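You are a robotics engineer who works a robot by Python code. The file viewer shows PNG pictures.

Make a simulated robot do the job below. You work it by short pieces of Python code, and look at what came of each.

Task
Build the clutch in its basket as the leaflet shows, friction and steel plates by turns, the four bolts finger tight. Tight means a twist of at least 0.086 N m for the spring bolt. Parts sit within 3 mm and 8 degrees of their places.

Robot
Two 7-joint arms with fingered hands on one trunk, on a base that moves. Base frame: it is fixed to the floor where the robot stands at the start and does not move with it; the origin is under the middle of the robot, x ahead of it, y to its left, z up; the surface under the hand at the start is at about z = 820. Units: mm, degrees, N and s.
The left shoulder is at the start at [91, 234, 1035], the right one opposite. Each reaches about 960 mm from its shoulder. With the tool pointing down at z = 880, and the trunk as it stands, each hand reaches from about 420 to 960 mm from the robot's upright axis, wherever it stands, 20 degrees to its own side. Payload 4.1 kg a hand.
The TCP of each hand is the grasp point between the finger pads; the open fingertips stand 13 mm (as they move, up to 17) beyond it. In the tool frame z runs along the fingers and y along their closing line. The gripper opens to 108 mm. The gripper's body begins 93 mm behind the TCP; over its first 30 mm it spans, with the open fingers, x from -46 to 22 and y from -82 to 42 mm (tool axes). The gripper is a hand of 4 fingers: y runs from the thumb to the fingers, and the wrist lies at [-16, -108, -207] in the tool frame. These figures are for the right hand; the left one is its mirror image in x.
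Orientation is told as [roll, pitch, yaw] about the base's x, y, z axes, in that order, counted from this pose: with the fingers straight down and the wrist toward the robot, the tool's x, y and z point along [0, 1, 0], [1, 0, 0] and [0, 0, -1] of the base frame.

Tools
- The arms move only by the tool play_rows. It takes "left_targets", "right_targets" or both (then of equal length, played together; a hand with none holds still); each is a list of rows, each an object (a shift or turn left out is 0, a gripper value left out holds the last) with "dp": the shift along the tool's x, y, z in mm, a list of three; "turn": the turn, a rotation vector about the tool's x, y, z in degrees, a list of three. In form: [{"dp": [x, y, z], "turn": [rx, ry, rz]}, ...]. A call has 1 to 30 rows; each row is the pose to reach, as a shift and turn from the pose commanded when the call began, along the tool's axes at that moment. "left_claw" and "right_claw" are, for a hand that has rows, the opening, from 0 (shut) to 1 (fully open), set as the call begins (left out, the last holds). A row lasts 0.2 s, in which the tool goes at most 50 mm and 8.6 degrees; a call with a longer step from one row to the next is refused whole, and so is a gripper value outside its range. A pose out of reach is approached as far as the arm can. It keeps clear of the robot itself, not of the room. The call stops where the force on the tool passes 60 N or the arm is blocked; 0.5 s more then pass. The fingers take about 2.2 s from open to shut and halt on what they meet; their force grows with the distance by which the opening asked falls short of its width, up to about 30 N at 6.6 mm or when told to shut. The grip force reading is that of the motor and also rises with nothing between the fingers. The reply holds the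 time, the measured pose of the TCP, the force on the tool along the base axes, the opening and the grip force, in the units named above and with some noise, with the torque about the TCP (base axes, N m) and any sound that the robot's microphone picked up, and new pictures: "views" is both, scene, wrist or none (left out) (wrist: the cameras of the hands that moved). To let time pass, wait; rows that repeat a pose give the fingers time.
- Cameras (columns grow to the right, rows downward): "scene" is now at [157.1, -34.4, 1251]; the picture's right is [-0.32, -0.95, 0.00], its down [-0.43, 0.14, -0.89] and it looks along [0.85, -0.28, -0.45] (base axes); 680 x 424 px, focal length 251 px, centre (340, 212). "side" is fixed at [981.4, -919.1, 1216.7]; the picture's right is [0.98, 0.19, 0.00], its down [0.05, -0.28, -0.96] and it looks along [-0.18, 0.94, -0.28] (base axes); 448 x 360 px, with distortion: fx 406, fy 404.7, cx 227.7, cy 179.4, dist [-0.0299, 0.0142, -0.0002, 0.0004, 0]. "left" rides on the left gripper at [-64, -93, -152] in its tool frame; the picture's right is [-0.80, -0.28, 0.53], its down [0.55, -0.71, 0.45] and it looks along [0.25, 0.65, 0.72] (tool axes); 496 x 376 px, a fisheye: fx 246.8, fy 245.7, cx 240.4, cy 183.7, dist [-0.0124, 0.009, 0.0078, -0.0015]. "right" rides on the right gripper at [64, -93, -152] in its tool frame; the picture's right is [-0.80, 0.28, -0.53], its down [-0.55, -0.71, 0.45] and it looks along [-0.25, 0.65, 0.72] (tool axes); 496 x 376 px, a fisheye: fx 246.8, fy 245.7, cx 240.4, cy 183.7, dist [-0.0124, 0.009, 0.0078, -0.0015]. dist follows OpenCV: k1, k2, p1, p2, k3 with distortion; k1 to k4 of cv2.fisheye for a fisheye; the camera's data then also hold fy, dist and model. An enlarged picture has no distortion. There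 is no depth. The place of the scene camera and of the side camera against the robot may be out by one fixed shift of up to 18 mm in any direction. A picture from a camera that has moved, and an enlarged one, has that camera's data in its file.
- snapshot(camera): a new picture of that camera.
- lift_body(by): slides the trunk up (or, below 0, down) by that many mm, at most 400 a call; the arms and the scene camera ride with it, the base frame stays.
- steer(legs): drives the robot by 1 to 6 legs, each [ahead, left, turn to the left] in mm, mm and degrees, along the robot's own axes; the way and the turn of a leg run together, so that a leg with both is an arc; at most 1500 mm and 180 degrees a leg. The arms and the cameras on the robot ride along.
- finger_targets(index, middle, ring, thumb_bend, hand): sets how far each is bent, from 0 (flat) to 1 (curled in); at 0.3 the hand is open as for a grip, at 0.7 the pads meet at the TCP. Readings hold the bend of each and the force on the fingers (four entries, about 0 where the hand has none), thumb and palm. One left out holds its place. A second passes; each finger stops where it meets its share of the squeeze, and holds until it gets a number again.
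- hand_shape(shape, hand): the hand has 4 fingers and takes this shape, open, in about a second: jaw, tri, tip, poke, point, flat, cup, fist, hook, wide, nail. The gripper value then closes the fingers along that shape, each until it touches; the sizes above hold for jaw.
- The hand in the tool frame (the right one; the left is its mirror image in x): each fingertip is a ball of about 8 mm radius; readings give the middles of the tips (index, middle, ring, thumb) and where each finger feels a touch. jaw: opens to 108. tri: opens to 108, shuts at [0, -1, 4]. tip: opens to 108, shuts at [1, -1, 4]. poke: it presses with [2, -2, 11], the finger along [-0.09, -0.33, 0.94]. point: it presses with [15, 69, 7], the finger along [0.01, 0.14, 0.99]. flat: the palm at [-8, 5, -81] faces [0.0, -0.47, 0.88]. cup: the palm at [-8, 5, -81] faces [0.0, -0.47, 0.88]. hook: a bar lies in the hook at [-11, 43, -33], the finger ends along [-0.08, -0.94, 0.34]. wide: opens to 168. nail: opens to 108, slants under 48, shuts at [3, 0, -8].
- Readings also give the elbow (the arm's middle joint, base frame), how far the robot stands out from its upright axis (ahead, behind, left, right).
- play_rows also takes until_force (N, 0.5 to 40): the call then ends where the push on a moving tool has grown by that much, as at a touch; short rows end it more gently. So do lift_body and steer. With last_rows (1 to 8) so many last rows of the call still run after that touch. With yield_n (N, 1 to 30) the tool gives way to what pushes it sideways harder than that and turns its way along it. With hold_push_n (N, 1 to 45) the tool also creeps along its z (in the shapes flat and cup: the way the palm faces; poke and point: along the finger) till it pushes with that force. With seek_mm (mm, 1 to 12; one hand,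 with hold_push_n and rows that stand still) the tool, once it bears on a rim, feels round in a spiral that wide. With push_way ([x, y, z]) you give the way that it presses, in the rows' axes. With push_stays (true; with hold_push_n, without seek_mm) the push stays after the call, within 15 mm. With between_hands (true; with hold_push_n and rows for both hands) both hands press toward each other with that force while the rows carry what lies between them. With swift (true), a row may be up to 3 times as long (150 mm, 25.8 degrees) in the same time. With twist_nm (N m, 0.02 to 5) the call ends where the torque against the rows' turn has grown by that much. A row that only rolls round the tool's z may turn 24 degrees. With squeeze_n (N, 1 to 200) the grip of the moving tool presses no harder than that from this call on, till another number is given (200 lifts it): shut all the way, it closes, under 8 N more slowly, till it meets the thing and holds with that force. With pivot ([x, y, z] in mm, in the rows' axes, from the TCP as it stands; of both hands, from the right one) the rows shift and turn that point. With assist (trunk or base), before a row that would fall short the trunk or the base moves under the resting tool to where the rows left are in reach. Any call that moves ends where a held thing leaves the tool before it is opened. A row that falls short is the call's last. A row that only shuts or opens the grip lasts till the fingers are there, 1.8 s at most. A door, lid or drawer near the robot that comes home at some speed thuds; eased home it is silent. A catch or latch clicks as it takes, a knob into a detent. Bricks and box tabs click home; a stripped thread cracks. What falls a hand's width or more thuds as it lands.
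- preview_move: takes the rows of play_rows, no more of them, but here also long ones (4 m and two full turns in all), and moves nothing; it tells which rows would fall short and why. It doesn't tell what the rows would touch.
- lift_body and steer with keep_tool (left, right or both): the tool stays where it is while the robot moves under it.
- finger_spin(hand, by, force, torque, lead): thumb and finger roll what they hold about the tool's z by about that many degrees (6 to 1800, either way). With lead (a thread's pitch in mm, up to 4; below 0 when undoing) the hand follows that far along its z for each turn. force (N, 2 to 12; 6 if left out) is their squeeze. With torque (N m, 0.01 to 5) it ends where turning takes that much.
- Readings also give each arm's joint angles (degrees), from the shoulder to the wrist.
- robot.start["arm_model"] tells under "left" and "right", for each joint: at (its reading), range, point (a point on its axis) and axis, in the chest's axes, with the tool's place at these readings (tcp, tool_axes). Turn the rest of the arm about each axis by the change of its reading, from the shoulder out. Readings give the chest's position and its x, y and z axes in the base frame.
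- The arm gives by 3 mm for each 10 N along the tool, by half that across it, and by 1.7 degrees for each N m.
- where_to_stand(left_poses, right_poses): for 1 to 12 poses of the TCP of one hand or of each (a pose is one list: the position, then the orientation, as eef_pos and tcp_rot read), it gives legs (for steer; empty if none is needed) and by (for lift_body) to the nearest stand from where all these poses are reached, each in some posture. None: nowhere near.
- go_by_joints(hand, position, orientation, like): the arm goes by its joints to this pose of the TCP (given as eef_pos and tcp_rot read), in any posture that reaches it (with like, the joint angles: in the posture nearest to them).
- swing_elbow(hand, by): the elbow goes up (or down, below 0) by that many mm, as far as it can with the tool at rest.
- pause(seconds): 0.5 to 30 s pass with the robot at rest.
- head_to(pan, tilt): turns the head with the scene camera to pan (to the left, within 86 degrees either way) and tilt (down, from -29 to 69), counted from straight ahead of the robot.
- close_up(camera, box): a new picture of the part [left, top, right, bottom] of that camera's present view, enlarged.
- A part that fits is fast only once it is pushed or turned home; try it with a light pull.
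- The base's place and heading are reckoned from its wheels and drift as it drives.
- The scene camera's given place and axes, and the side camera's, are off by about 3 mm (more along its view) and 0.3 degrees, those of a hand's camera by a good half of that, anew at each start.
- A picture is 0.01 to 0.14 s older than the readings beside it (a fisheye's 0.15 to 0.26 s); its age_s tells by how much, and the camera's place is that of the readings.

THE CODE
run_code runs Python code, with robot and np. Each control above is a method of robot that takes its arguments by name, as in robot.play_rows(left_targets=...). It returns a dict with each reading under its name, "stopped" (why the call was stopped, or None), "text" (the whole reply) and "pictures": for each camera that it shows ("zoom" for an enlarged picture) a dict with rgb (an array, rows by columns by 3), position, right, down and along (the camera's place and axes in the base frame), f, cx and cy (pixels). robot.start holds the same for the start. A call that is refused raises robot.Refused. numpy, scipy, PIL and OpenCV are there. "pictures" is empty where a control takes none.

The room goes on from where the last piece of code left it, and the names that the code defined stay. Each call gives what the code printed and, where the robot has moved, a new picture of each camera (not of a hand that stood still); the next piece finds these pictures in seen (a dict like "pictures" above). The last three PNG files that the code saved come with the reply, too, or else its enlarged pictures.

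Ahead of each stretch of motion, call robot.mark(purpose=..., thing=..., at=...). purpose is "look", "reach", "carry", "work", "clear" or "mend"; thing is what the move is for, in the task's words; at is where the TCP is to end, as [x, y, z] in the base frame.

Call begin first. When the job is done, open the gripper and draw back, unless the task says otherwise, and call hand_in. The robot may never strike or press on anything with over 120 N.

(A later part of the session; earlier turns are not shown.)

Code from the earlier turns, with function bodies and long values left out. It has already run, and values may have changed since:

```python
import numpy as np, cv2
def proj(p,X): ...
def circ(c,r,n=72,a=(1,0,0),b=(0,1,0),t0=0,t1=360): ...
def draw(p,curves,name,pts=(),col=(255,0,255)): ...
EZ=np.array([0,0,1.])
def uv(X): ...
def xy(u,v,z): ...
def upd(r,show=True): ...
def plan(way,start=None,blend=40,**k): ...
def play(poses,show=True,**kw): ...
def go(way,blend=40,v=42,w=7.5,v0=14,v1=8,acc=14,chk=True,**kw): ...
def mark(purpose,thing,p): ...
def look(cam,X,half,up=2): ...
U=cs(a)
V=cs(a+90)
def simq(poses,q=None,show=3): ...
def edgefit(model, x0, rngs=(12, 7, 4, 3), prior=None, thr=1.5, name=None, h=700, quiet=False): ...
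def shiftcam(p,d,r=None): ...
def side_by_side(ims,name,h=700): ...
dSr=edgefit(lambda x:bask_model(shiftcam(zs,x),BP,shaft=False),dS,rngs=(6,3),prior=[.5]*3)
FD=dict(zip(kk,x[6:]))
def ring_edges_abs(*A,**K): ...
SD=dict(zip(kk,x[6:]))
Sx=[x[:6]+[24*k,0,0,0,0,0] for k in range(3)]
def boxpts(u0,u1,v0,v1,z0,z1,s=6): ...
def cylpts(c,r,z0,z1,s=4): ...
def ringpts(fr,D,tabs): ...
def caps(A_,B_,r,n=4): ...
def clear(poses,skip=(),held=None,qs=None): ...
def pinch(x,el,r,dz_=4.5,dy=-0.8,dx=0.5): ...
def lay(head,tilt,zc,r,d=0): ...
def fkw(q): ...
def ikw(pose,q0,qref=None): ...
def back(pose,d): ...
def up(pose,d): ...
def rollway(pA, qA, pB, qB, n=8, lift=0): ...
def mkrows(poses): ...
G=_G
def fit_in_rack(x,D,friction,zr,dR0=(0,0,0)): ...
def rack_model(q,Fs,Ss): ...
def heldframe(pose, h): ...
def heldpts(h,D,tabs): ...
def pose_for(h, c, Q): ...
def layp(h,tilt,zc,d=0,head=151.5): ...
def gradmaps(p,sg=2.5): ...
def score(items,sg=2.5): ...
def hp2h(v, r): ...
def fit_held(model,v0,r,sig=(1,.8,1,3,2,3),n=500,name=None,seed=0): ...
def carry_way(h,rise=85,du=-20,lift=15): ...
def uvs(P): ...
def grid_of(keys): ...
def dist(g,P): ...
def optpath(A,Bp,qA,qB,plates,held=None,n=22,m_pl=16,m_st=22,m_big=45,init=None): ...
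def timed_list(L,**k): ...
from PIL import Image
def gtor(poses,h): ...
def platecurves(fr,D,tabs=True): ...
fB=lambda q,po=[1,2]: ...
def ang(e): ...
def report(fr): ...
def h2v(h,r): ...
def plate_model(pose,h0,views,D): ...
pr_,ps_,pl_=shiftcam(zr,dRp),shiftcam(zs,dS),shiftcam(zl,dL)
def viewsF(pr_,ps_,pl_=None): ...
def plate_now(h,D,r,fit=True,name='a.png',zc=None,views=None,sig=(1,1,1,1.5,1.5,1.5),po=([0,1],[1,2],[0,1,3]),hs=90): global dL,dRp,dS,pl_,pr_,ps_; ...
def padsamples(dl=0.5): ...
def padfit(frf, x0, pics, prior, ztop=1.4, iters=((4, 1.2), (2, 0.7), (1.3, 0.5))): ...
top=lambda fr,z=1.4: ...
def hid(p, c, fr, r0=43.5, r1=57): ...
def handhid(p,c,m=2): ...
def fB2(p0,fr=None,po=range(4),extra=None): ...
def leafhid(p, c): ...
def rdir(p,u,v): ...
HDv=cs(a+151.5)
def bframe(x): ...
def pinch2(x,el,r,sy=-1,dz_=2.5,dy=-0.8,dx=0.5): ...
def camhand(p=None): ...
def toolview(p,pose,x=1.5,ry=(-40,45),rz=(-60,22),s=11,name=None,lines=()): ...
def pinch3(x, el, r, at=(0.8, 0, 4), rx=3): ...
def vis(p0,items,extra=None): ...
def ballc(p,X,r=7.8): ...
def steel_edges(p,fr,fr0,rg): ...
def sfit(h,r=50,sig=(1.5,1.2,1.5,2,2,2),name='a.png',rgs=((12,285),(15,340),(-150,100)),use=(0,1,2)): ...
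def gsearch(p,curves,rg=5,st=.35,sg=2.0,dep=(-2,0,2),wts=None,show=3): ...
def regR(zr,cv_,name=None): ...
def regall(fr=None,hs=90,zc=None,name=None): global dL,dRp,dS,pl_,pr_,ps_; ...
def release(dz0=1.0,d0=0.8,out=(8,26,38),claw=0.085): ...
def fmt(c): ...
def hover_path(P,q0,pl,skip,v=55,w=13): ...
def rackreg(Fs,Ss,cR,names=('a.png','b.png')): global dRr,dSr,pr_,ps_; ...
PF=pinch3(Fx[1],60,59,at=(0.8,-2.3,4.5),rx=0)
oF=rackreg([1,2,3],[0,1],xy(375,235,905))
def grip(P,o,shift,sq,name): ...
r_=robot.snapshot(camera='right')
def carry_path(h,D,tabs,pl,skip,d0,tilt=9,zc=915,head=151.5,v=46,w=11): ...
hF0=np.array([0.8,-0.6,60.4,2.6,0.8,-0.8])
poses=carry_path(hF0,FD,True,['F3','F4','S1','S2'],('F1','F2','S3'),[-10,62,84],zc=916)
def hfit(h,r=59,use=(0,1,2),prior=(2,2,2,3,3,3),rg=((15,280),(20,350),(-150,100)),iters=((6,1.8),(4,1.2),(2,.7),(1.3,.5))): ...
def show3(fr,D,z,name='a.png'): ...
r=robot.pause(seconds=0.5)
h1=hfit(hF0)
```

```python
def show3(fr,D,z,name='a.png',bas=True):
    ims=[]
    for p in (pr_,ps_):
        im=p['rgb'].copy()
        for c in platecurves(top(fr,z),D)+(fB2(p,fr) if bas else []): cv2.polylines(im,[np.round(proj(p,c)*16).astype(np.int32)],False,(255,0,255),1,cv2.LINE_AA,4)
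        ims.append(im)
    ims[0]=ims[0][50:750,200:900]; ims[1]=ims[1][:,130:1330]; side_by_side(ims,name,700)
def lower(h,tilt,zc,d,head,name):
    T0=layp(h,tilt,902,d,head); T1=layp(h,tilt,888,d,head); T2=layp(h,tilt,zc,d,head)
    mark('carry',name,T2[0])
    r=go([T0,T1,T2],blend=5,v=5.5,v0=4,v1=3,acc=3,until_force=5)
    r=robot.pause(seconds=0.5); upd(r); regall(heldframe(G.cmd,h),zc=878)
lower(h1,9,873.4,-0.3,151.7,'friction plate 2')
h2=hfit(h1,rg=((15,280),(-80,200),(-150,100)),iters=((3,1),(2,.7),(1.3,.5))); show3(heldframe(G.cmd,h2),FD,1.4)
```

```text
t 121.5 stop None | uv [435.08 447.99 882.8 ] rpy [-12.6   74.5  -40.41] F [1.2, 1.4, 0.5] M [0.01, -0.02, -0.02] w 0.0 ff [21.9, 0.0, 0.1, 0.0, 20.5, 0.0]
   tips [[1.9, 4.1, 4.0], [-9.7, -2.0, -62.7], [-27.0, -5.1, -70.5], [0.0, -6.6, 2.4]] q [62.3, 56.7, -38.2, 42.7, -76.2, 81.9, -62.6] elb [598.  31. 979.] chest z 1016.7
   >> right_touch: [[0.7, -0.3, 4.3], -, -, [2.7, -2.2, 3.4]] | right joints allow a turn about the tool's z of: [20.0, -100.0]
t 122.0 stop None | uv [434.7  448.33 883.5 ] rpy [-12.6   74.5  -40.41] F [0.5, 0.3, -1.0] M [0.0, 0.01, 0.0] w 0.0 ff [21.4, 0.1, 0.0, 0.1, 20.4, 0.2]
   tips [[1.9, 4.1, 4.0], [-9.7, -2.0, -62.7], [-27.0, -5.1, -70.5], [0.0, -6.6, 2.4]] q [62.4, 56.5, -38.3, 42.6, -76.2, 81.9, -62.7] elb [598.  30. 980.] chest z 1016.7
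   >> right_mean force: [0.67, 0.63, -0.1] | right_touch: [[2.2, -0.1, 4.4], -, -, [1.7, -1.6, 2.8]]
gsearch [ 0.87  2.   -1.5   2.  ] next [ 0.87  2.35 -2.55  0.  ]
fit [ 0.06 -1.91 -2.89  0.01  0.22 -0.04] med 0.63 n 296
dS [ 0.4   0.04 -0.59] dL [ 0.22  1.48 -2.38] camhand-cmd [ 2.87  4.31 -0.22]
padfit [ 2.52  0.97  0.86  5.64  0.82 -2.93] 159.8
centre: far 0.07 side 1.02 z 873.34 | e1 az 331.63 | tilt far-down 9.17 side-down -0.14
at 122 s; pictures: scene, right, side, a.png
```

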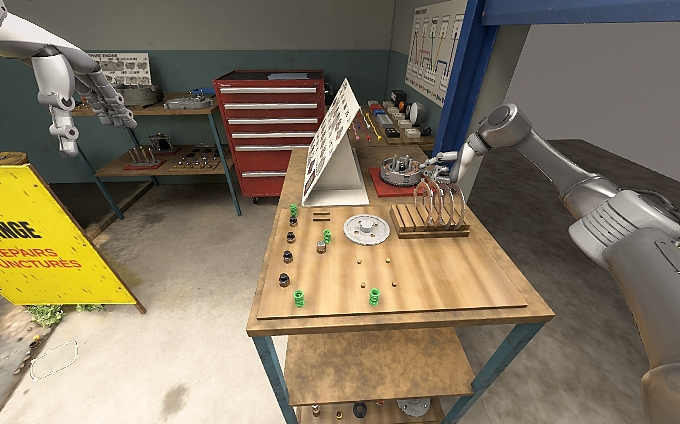

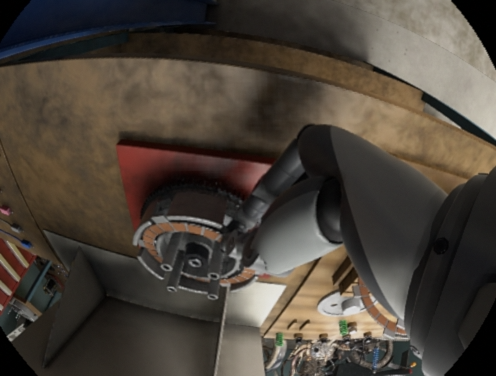

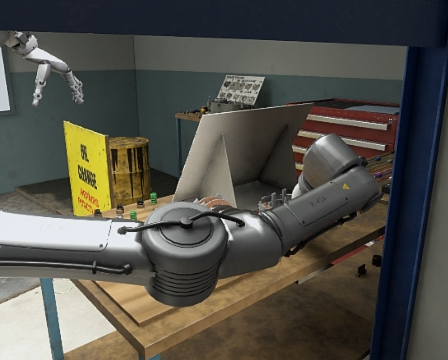

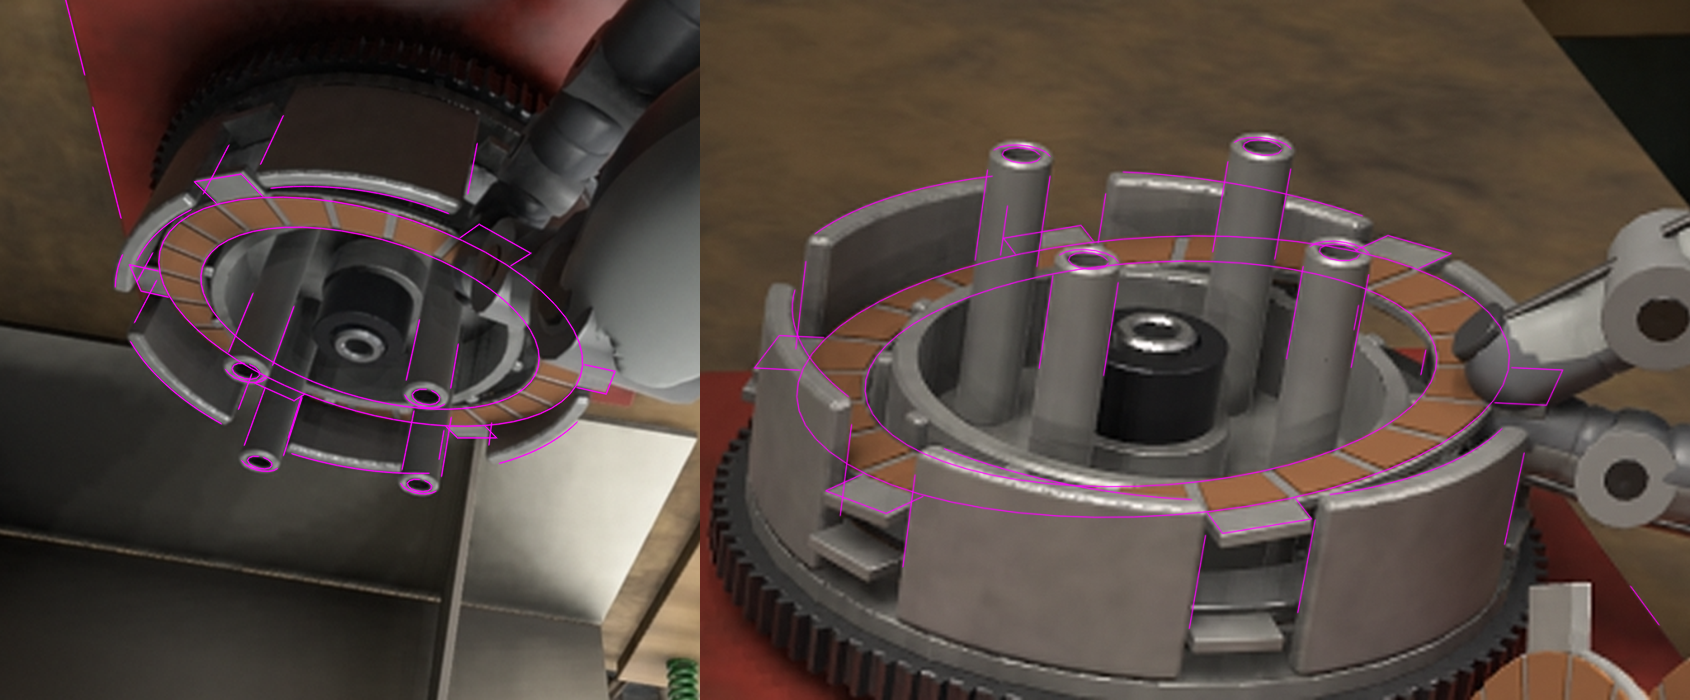

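```python
mark('clear','friction plate 2',G.cmd[0]-HDv*38)
release(d0=0.3)
regall(None,zc=870)
x=padfit(bframe,[0,0,863.4,331.5,0,0],[(pr_,(-10,290)),(ps_,(-70,270)),(pl_,(-150,100))],np.array([2,2,2,3,2,2.]),iters=((6,1.8),(4,1.2),(2,.7),(1.3,.5)))
show3(bframe(x),FD,1.4,bas=False); F2in=x
PS=pinch3(Sx[1],52.5,52.5)
poses=hover_path(PS,[30,96,-25,107,-52,47,92],['F3','F4','S1','S2'],('F1','F2','S3'))
```

```text
t 123.5 stop None | uv [468.62 429.56 889.2 ] rpy [-12.6   74.5  -40.41] F [-0.6, 1.0, 0.2] M [0.02, -0.05, -0.02] w 9.5 ff [0.1, 0.0, 0.0, 0.1, 0.1, 0.0]
   tips [[1.2, 11.9, 3.6], [-9.1, -4.1, -55.7], [-27.3, -7.5, -62.7], [0.1, -13.5, 3.1]] q [59.8, 60.3, -36.9, 44.9, -74.5, 83.3, -63.9] elb [622.  14. 981.] chest z 1016.7
   >> right joints allow a turn about the tool's z of: [30.0, -100.0]
t 124.0 stop None | uv [468.9  429.52 889.4 ] rpy [-12.6   74.5  -40.41] F [-0.1, 0.7, 0.0] M [-0.04, 0.0, 0.03] w 10.5 ff [0.0, 0.0, 0.1, 0.0, 0.1, 0.0]
   tips [[1.2, 11.9, 3.6], [-9.9, -2.6, -52.9], [-27.3, -7.4, -60.0], [0.2, -14.0, 3.3]] q [59.8, 60.3, -36.9, 44.9, -74.5, 83.3, -63.9] elb [622.  14. 981.] chest z 1016.7
   >> right_mean force: [-0.46, 0.28, 0.54]
gsearch [ 0.85  1.3  -0.45  2.  ] next [ 0.82  2.   -1.5   0.  ]
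fit [-1.16 -0.59 -1.6  -0.14  0.13 -0.05] med 0.62 n 325
dS [ 0.35  0.17 -0.66] dL [ 0.29  1.35 -2.58] camhand-cmd [ 2.69  3.34 -0.  ]
padfit [ -0.8    0.13 863.33 331.38   0.13  -0.07] 115.5
cost 3230 viol 0.8
14 {'ha/basket': (32.0, 0), 'ha/F4': (32.4, 5), 'ha/S1': (17.8, 13), 'ha/S2': (14.7, 13)} end q [ 29.  99. -26. 109. -49.  43.  90.] max err 0.0 elb z 1103.0
[[469.0, 428.0, 909.0], [465.0, 413.0, 924.0], [459.0, 392.0, 940.0], [453.0, 371.0, 957.0], [449.0, 349.0, 971.0], [445.0, 327.0, 981.0], [443.0, 306.0, 986.0], [441.0, 284.0, 987.0], [441.0, 263.0, 984.0], [441.0, 241.0, 979.0], [443.0, 219.0, 973.0], [445.0, 199.0, 967.0], [446.0, 188.0, 961.0], [446.0, 197.0, 948.0]]
at 124 s; pictures: scene, right, side, a.png
```

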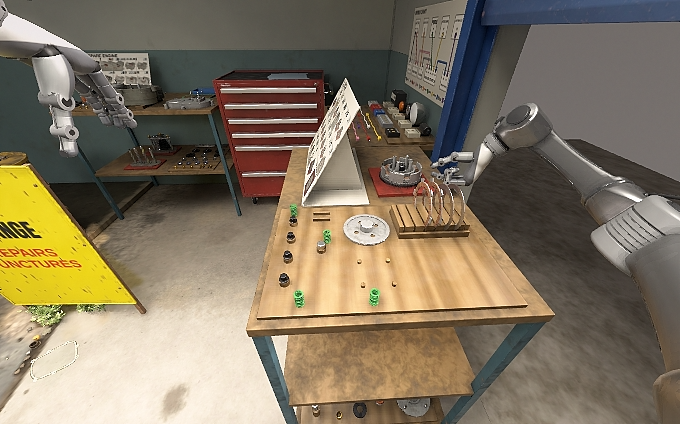

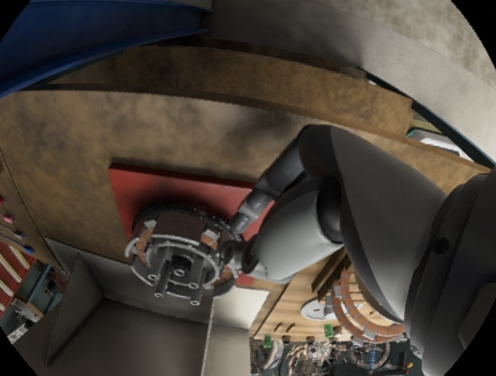

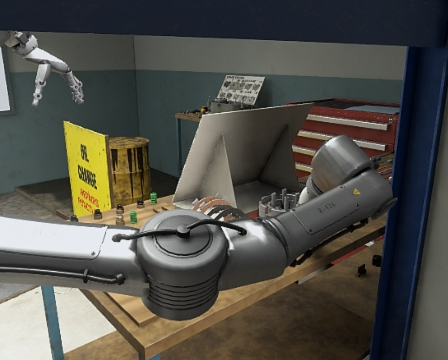

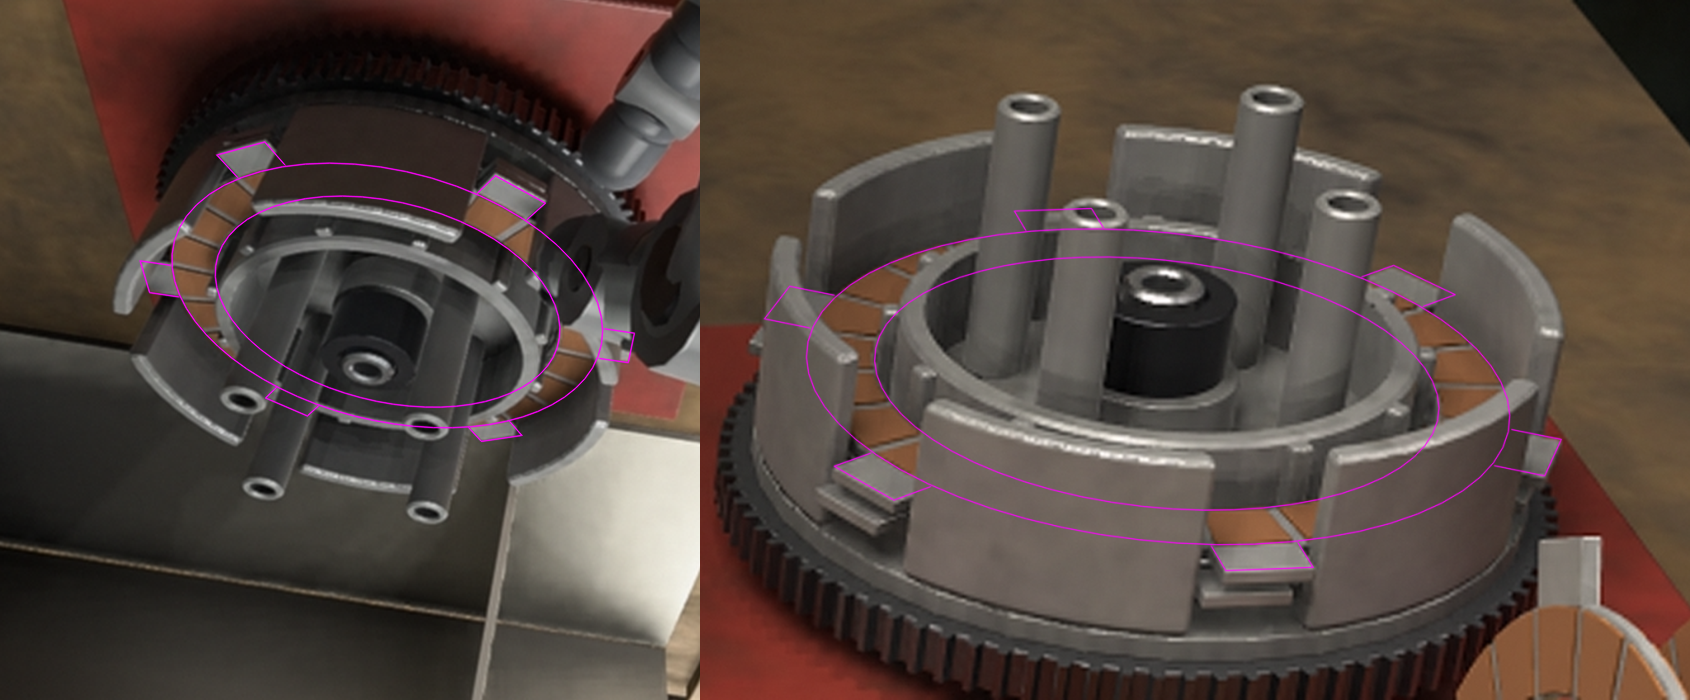

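```python
PS=pinch3(Sx[1],52.5,52.5,at=(0.8,0.6,4))
mark('reach','steel plate 2',PS[0])
sh=np.array(back(PS,24)[0]-poses[-1][0])-PS[1]@np.array([.7,-1.8,-.5]); poses=[(p+sh*i/(len(poses)-1),R) for i,(p,R) in enumerate(poses)]
r=play(poses,swift=True)
r=robot.pause(seconds=0.5); upd(r)
oS=rackreg([2,3],[0,1],xy(430,232,900))
```

```text
t 127.5 stop None | uv [444.65 196.29 947.4 ] rpy [-37.6   -2.4  181.69] F [0.4, 0.9, 0.6] M [0.02, -0.02, 0.0] w 10.5 ff [0.0, 0.0, 0.0, 0.0, 0.0, 0.0]
   tips [[1.2, 11.9, 3.6], [-8.7, -3.9, -51.0], [-27.3, -7.4, -60.0], [0.2, -14.0, 3.3]] q [28.0, 99.6, -25.0, 109.5, -48.8, 42.8, 90.2] elb [ 742. -196. 1086.] chest z 1015.7
   >> right joints allow a turn about the tool's z of: [40.0, -300.0]
t 128.0 stop None | uv [444.69 196.57 947.3 ] rpy [-37.6   -2.4  181.69] F [-0.4, 0.1, 0.2] M [-0.04, 0.02, 0.0] w 10.5 ff [0.0, 0.0, 0.0, 0.0, 0.0, 0.0]
   tips [[1.2, 11.9, 3.6], [-8.7, -3.9, -51.0], [-27.3, -7.4, -60.0], [0.2, -14.0, 3.3]] q [28.1, 99.6, -25.1, 109.5, -48.9, 42.9, 90.2] elb [ 742. -196. 1086.] chest z 1015.7
   >> right_mean force: [0.21, 0.37, -0.22]
gsearch [ 0.91 -0.45 -1.15 -2.  ] next [ 0.88 -1.5  -1.5  -2.  ]
fit [-0.51 -2.78 -0.23  0.06  0.15  0.01] med 0.7 n 152
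camhand - cmd [ 4.09 -1.8  -1.14] offset [ 2.09 -2.6  -2.14] dSr [ 0.21 -0.21 -0.47]
at 128 s; pictures: scene, right, side, a.png, b.png
```

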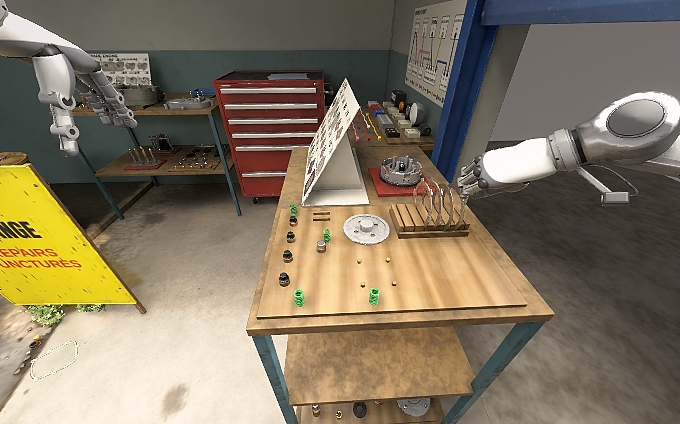

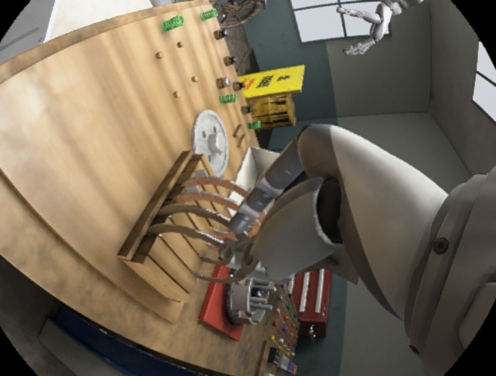

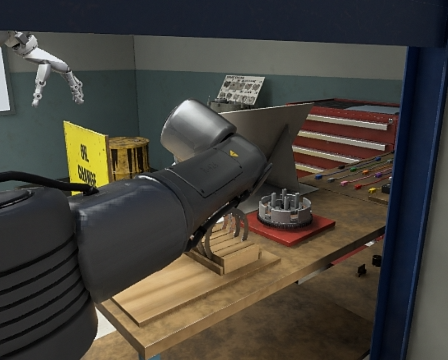

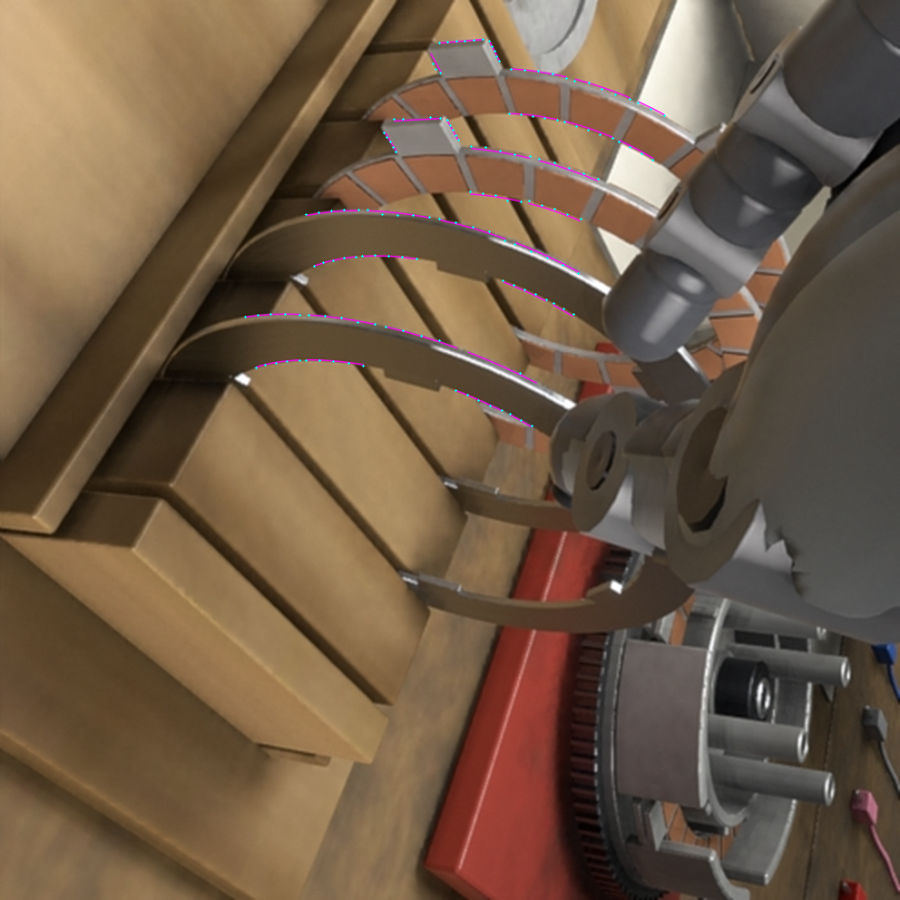

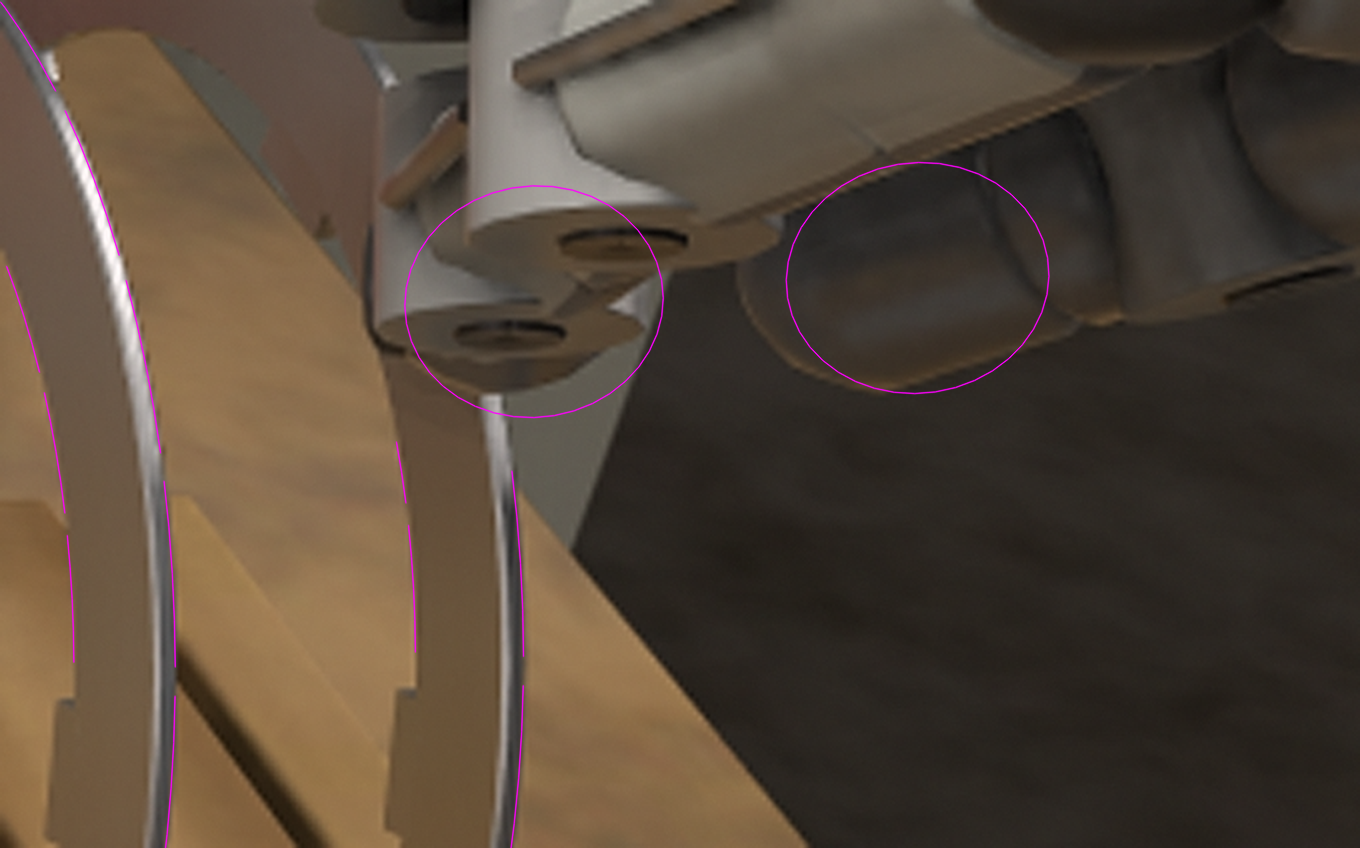

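```python
TI=np.array([0.8,11.2,4.]); TT=np.array([0.3,-12.6,3.])
def arc(p,X,t0,t1,r=7.5,n=14):
    d=X-p['position']; d/=np.linalg.norm(d); e1=p['right']-d*(p['right']@d); e1/=np.linalg.norm(e1); return circ(X,r,n,e1,np.cross(d,e1),t0,t1)
def tipfit(o0,z2,steel=True,name='a.png'):
    W_=lambda t,o:G.cmd[0]+G.cmd[1]@(t+o)
    def model(o):
        out=[(pr_,arc(pr_,W_(TI,o),70,200,7.2)),(z2,arc(z2,W_(TT,o),80,185))]
        if not steel: out.append((z2,arc(z2,W_(TI,o),-10,100)))
        else: out.append((z2,arc(z2,W_(TI,o),70,110,n=5)))
        return out
    return edgefit(model,o0,rngs=(25,12,6),prior=[1.5]*3,name=name)
z2=shiftcam(look('scene',G.cmd[0]-EZ*5,30,2),dSr)
o2=tipfit([1.2,-1.5,-1],z2)
```

```text
fit [ 0.48 -2.4   0.22] med 1.26 n 36
at 128 s; pictures: a.png
```

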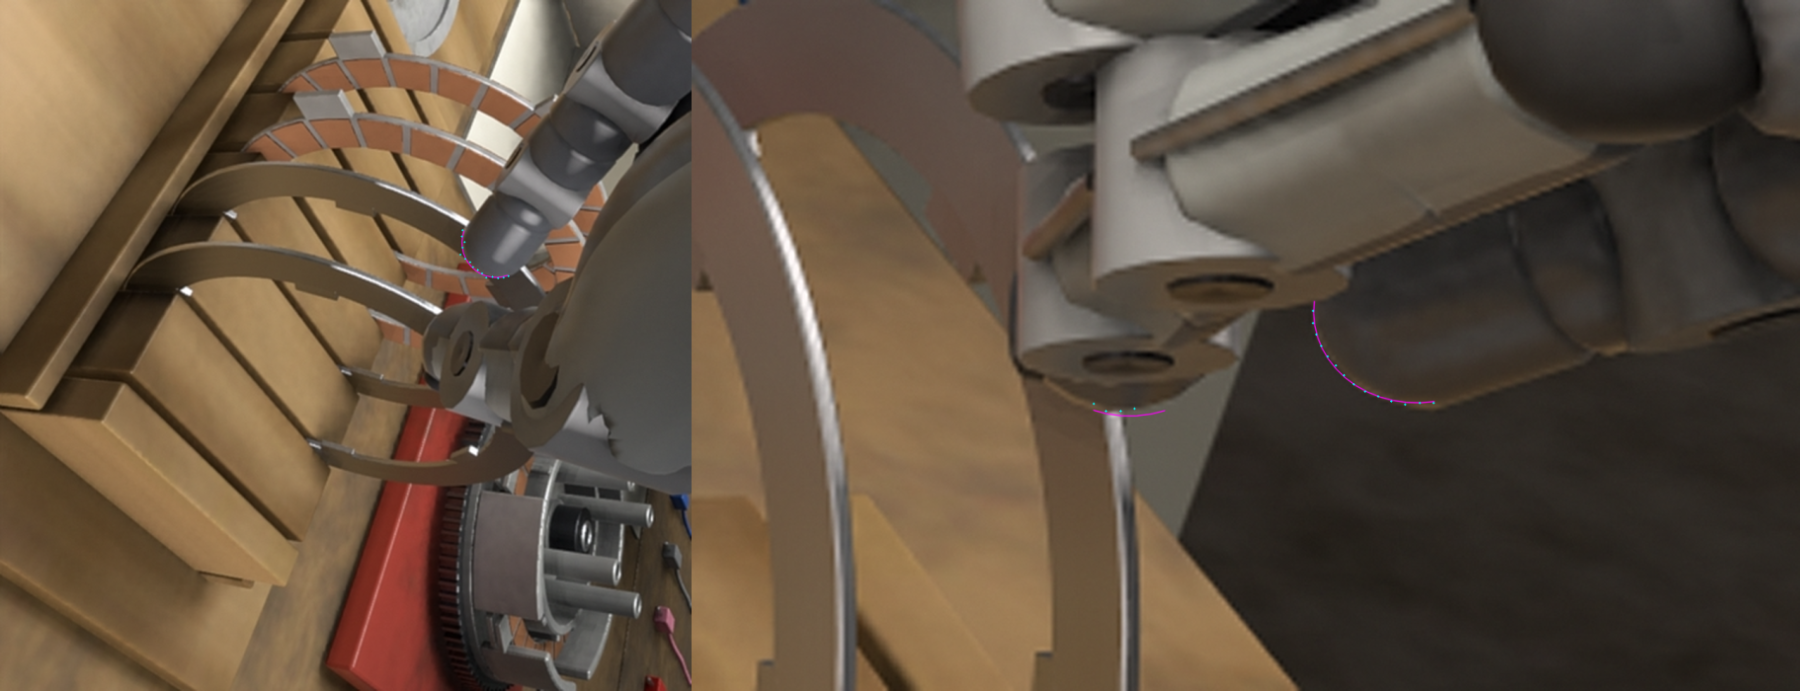

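```python
grip(PS,np.array([.7,-2.5,0]),1.0,200,'steel plate 2')
hS0=np.array([0.9,-2.8,53.2,5.2,0.9,-0.4])
poses=carry_path(hS0,SD,False,['F3','F4','S1'],('F1','F2','S3','S2'),[0,60,50],zc=915,head=149)
```

```text
t 129.5 stop None | uv [442.02 211.58 928.5 ] rpy [-37.6   -2.4  181.69] F [-0.4, 0.4, 0.0] M [-0.01, -0.01, 0.0] w 10.5 ff [0.0, 0.0, 0.0, 0.0, 0.0, 0.0]
   tips [[1.2, 11.9, 3.6], [-8.7, -3.9, -51.0], [-27.3, -7.4, -60.0], [0.2, -14.0, 3.3]] q [30.5, 96.0, -27.8, 107.7, -52.5, 43.2, 91.0] elb [ 741. -183. 1070.] chest z 1015.7
   >> right joints allow a turn about the tool's z of: [40.0, -300.0]
t 130.4 stop None | uv [442.14 211.42 929.9 ] rpy [-37.6   -2.4  181.69] F [0.0, -0.1, 0.1] M [-0.01, 0.01, 0.0] w 0.1 ff [1.5, 0.1, 0.0, 0.0, 1.6, 0.1]
   tips [[0.6, 6.3, 4.8], [-8.7, -3.9, -51.0], [-27.3, -7.4, -60.0], [1.2, -8.9, 3.4]] q [30.9, 95.8, -28.0, 107.7, -52.8, 43.3, 91.3] elb [ 742. -181. 1065.] chest z 1015.7
   >> right_touch: [[1.4, 0.3, 4.7], -, -, [1.0, -2.3, 5.2]] | right joints allow a turn about the tool's z of: [40.0, -300.0]
cost 2924 viol 0.0
19 {'ha/door': (34.0, 0), 'ha/basket': (14.2, 15), 'ha/F4': (23.8, 5), 'ha/S1': (23.4, 5), 'he/rack': (19.8, 0), 'he/basket': (10.7, 15), 'he/S1': (18.6, 0)} max err 0.0 elb z 1073.0
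[[442.0, 212.0, 938.0], [442.0, 212.0, 956.0], [442.0, 223.0, 975.0], [442.0, 258.0, 979.0], [441.0, 282.0, 977.0], [440.0, 296.0, 974.0], [438.0, 310.0, 971.0], [437.0, 324.0, 968.0], [437.0, 338.0, 965.0], [436.0, 352.0, 962.0], [435.0, 366.0, 959.0], [434.0, 380.0, 956.0], [433.0, 394.0, 953.0], [432.0, 408.0, 949.0], [431.0, 422.0, 946.0], [430.0, 434.0, 943.0], [430.0, 444.0, 940.0], [429.0, 451.0, 937.0], [429.0, 452.0, 925.0]]
[32. 32. 32. 32. 35. 38. 40. 41. 39. 37. 33. 28. 23. 17. 12.  7.  3.  1.  0.]
at 130 s; pictures: scene, right, side, a.png
```

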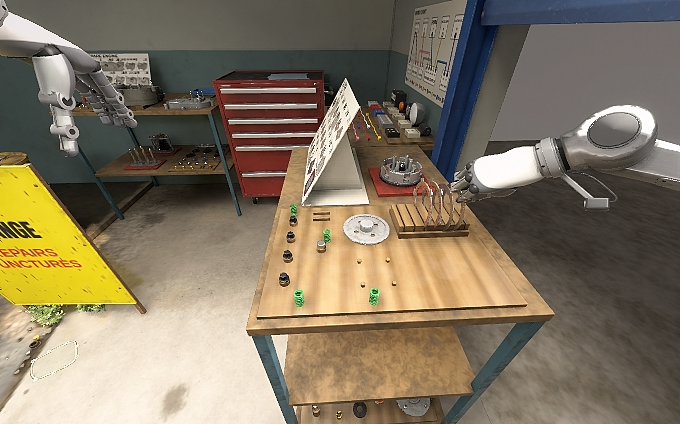

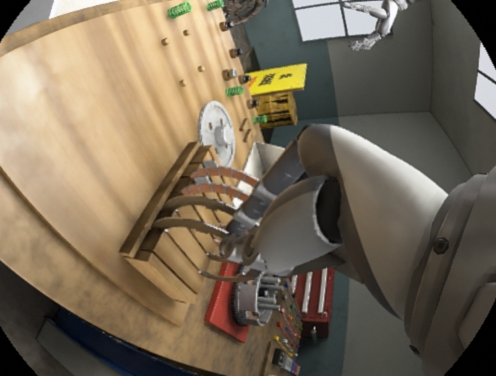

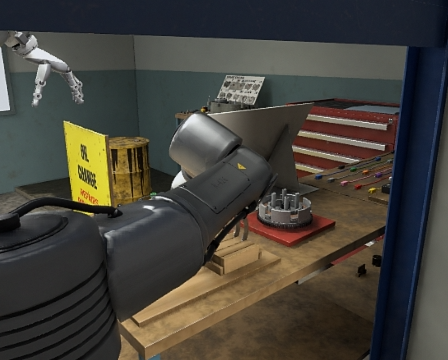

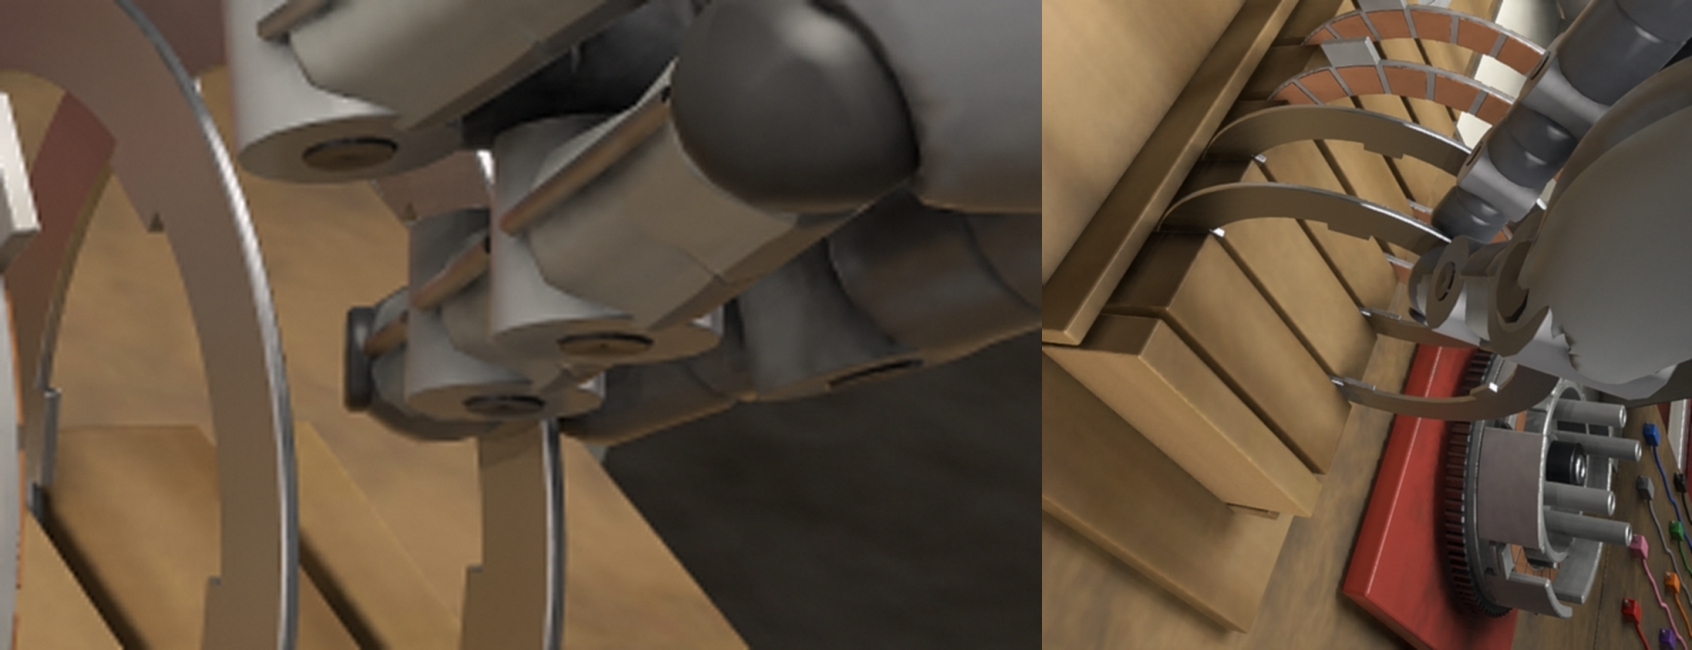

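```python
mark('carry','steel plate 2',poses[-1][0])
r=play([G.cmd]+poses,swift=True)
r=robot.pause(seconds=0.5); upd(r)
regall(heldframe(G.cmd,hS0),zc=898,hs=100)
hS1=sfit(hS0,sig=(1.5,1.2,1.2,2,1.5,1.5),name='b.png'); print(hS1); show3(heldframe(G.cmd,hS1),SD,.7)
```

```text
t 135.1 stop None | uv [429.8  451.02 924.2 ] rpy [ -1.8   75.7  -31.81] F [-0.7, -1.1, -0.8] M [0.01, 0.0, 0.0] w 0.1 ff [28.0, 0.0, 0.0, 0.0, 27.5, 0.0]
   tips [[1.9, 3.6, 4.8], [-9.4, -1.3, -62.6], [-27.0, -4.2, -70.7], [1.0, -6.4, 2.4]] q [64.5, 58.7, -38.3, 46.8, -77.2, 80.4, -57.9] elb [604.  30. 998.] chest z 1016.1
   >> right_touch: [[2.6, -0.5, 4.3], -, -, [2.5, -1.8, 3.1]] | right joints allow a turn about the tool's z of: [30.0, -90.0]
t 135.6 stop None | uv [429.88 451.08 924.2 ] rpy [ -1.9   75.7  -31.91] F [0.4, -0.1, -0.7] M [0.0, -0.04, -0.01] w 0.1 ff [27.9, 0.1, 0.1, 0.0, 27.4, 0.1]
   tips [[1.9, 3.6, 4.8], [-9.4, -1.3, -62.6], [-27.0, -4.2, -70.7], [1.0, -6.4, 2.4]] q [64.5, 58.7, -38.3, 46.8, -77.2, 80.4, -57.8] elb [604.  26. 998.] chest z 1016.1
   >> right_mean force: [-0.01, 0.13, -1.05] | right_touch: [[2.1, -0.1, 3.8], -, -, [1.6, -1.6, 3.4]]
gsearch [ 0.85  0.95 -2.2   2.  ] next [ 0.79  2.   -1.85  0.  ]
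fit [ 0.35 -0.81 -2.7  -0.11  0.17 -0.1 ] med 0.47 n 188
dS [ 0.4   0.05 -0.59] dL [ 0.34  1.47 -2.68] camhand-cmd [ 2.4   3.71 -0.18]
search [ 0.68  0.58  3.91  5.46  1.22 -2.6 ] 0.72
fit [ 1.72 -4.26 53.63  5.41  1.29 -2.3 ] med 0.53 n 595
centre: far 0.75 side -0.86 z 916.30 | e1 az 328.69 | tilt far-down 8.81 side-down 1.53
[ 1.72 -4.26 53.63  5.41  1.29 -2.3 ]
at 136 s; pictures: scene, right, side, b.png, a.png
```

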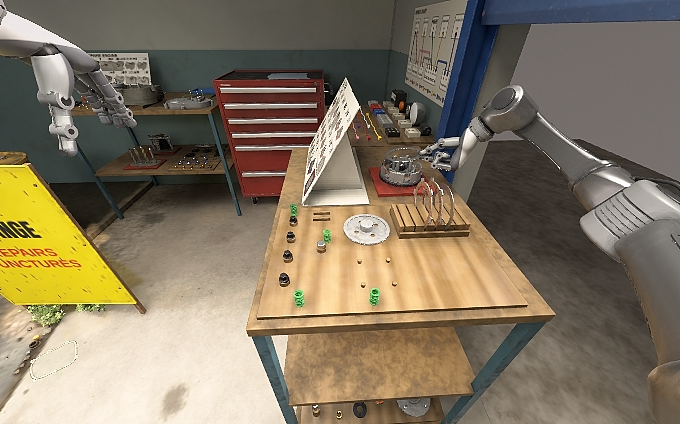

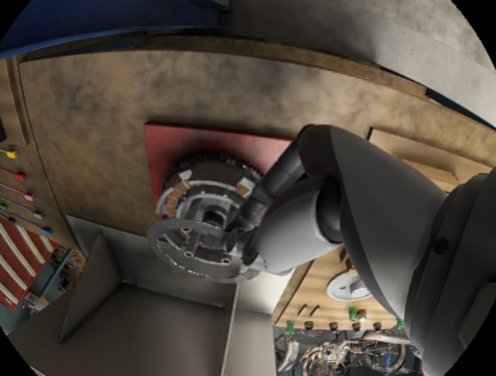

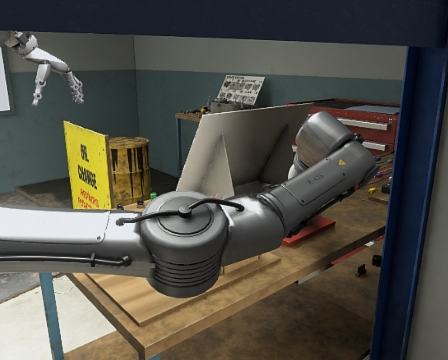

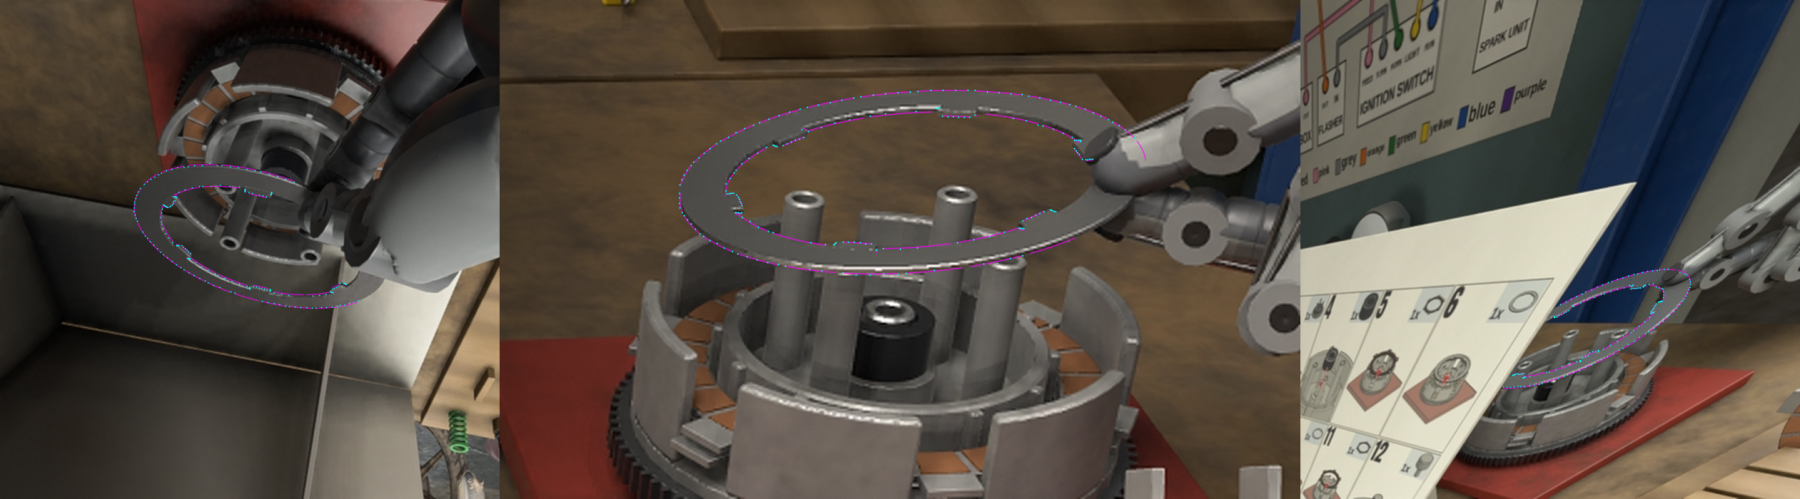

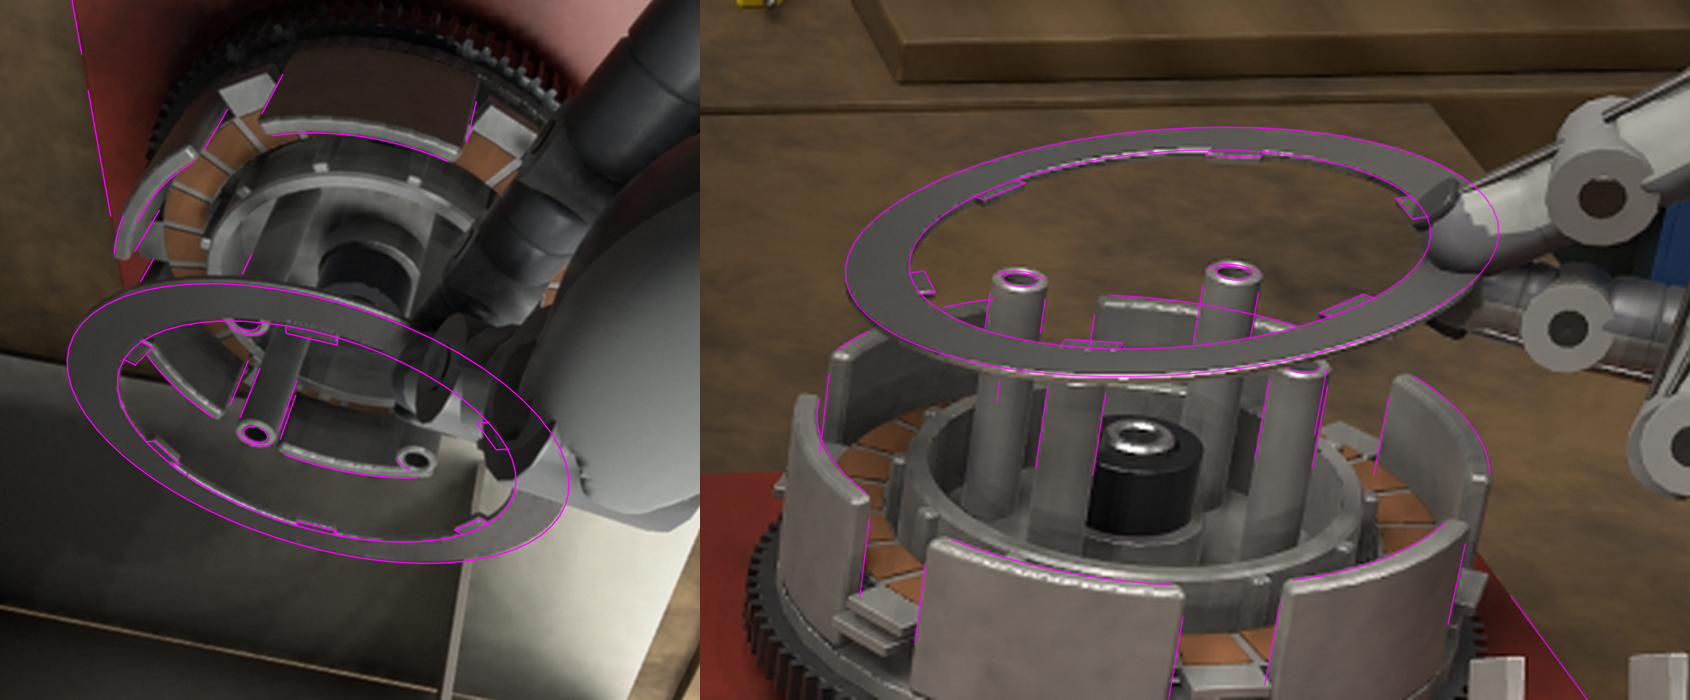

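```python
lower(hS1,10,876.4,-0.3,148.7,'steel plate 2')
hS2=sfit(hS1,sig=None,rgs=((12,120),(-110,75),(-150,100)),use=(0,1),name=None); show3(heldframe(G.cmd,hS2),SD,.7)
Image.fromarray(ps_['rgb']).save('b.png')
```

```text
t 137.7 stop None | uv [430.38 451.08 885.4 ] rpy [ -8.5   74.4  -39.01] F [0.4, 0.0, -0.7] M [-0.04, -0.01, -0.02] w 0.1 ff [28.0, 0.0, 0.0, 0.0, 27.3, 0.1]
   tips [[1.9, 3.6, 4.8], [-9.4, -1.3, -62.6], [-27.0, -4.2, -70.7], [1.0, -6.4, 2.4]] q [62.0, 57.5, -38.9, 46.1, -77.1, 79.1, -58.3] elb [603.  26. 980.] chest z 1016.1
   >> right_touch: [[2.0, -0.3, 3.9], -, -, [1.7, -2.0, 2.6]] | right joints allow a turn about the tool's z of: [30.0, -90.0]
t 138.2 stop None | uv [430.44 451.   885.4 ] rpy [ -8.5   74.4  -39.11] F [0.1, -0.5, -0.7] M [-0.04, 0.01, 0.0] w 0.1 ff [28.0, 0.0, 0.0, 0.0, 27.4, 0.0]
   tips [[1.9, 3.6, 4.8], [-9.4, -1.3, -62.6], [-27.0, -4.2, -70.7], [1.0, -6.4, 2.4]] q [62.1, 57.5, -38.9, 46.2, -77.1, 79.1, -58.2] elb [603.  26. 980.] chest z 1016.1
   >> right_mean force: [0.03, 0.17, -0.36] | right_touch: [[2.1, -0.4, 3.7], -, -, [1.8, -1.5, 3.3]]
gsearch [ 0.9   1.65 -1.5   2.  ] next [ 0.83  2.7  -2.2   0.  ]
fit [-0.44 -0.6  -3.35  0.03  0.18  0.06] med 0.57 n 288
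dS [ 0.42  0.11 -0.62] dL [ 0.43  1.25 -2.79] camhand-cmd [1.92 4.71 0.33]
fit [ 1.66 -4.28 54.24  5.9   1.18 -2.57] med 0.66 n 168
centre: far 0.30 side 0.06 z 876.26 | e1 az 328.82 | tilt far-down 9.47 side-down -0.20
at 138 s; pictures: scene, right, side, a.png, b.png
```

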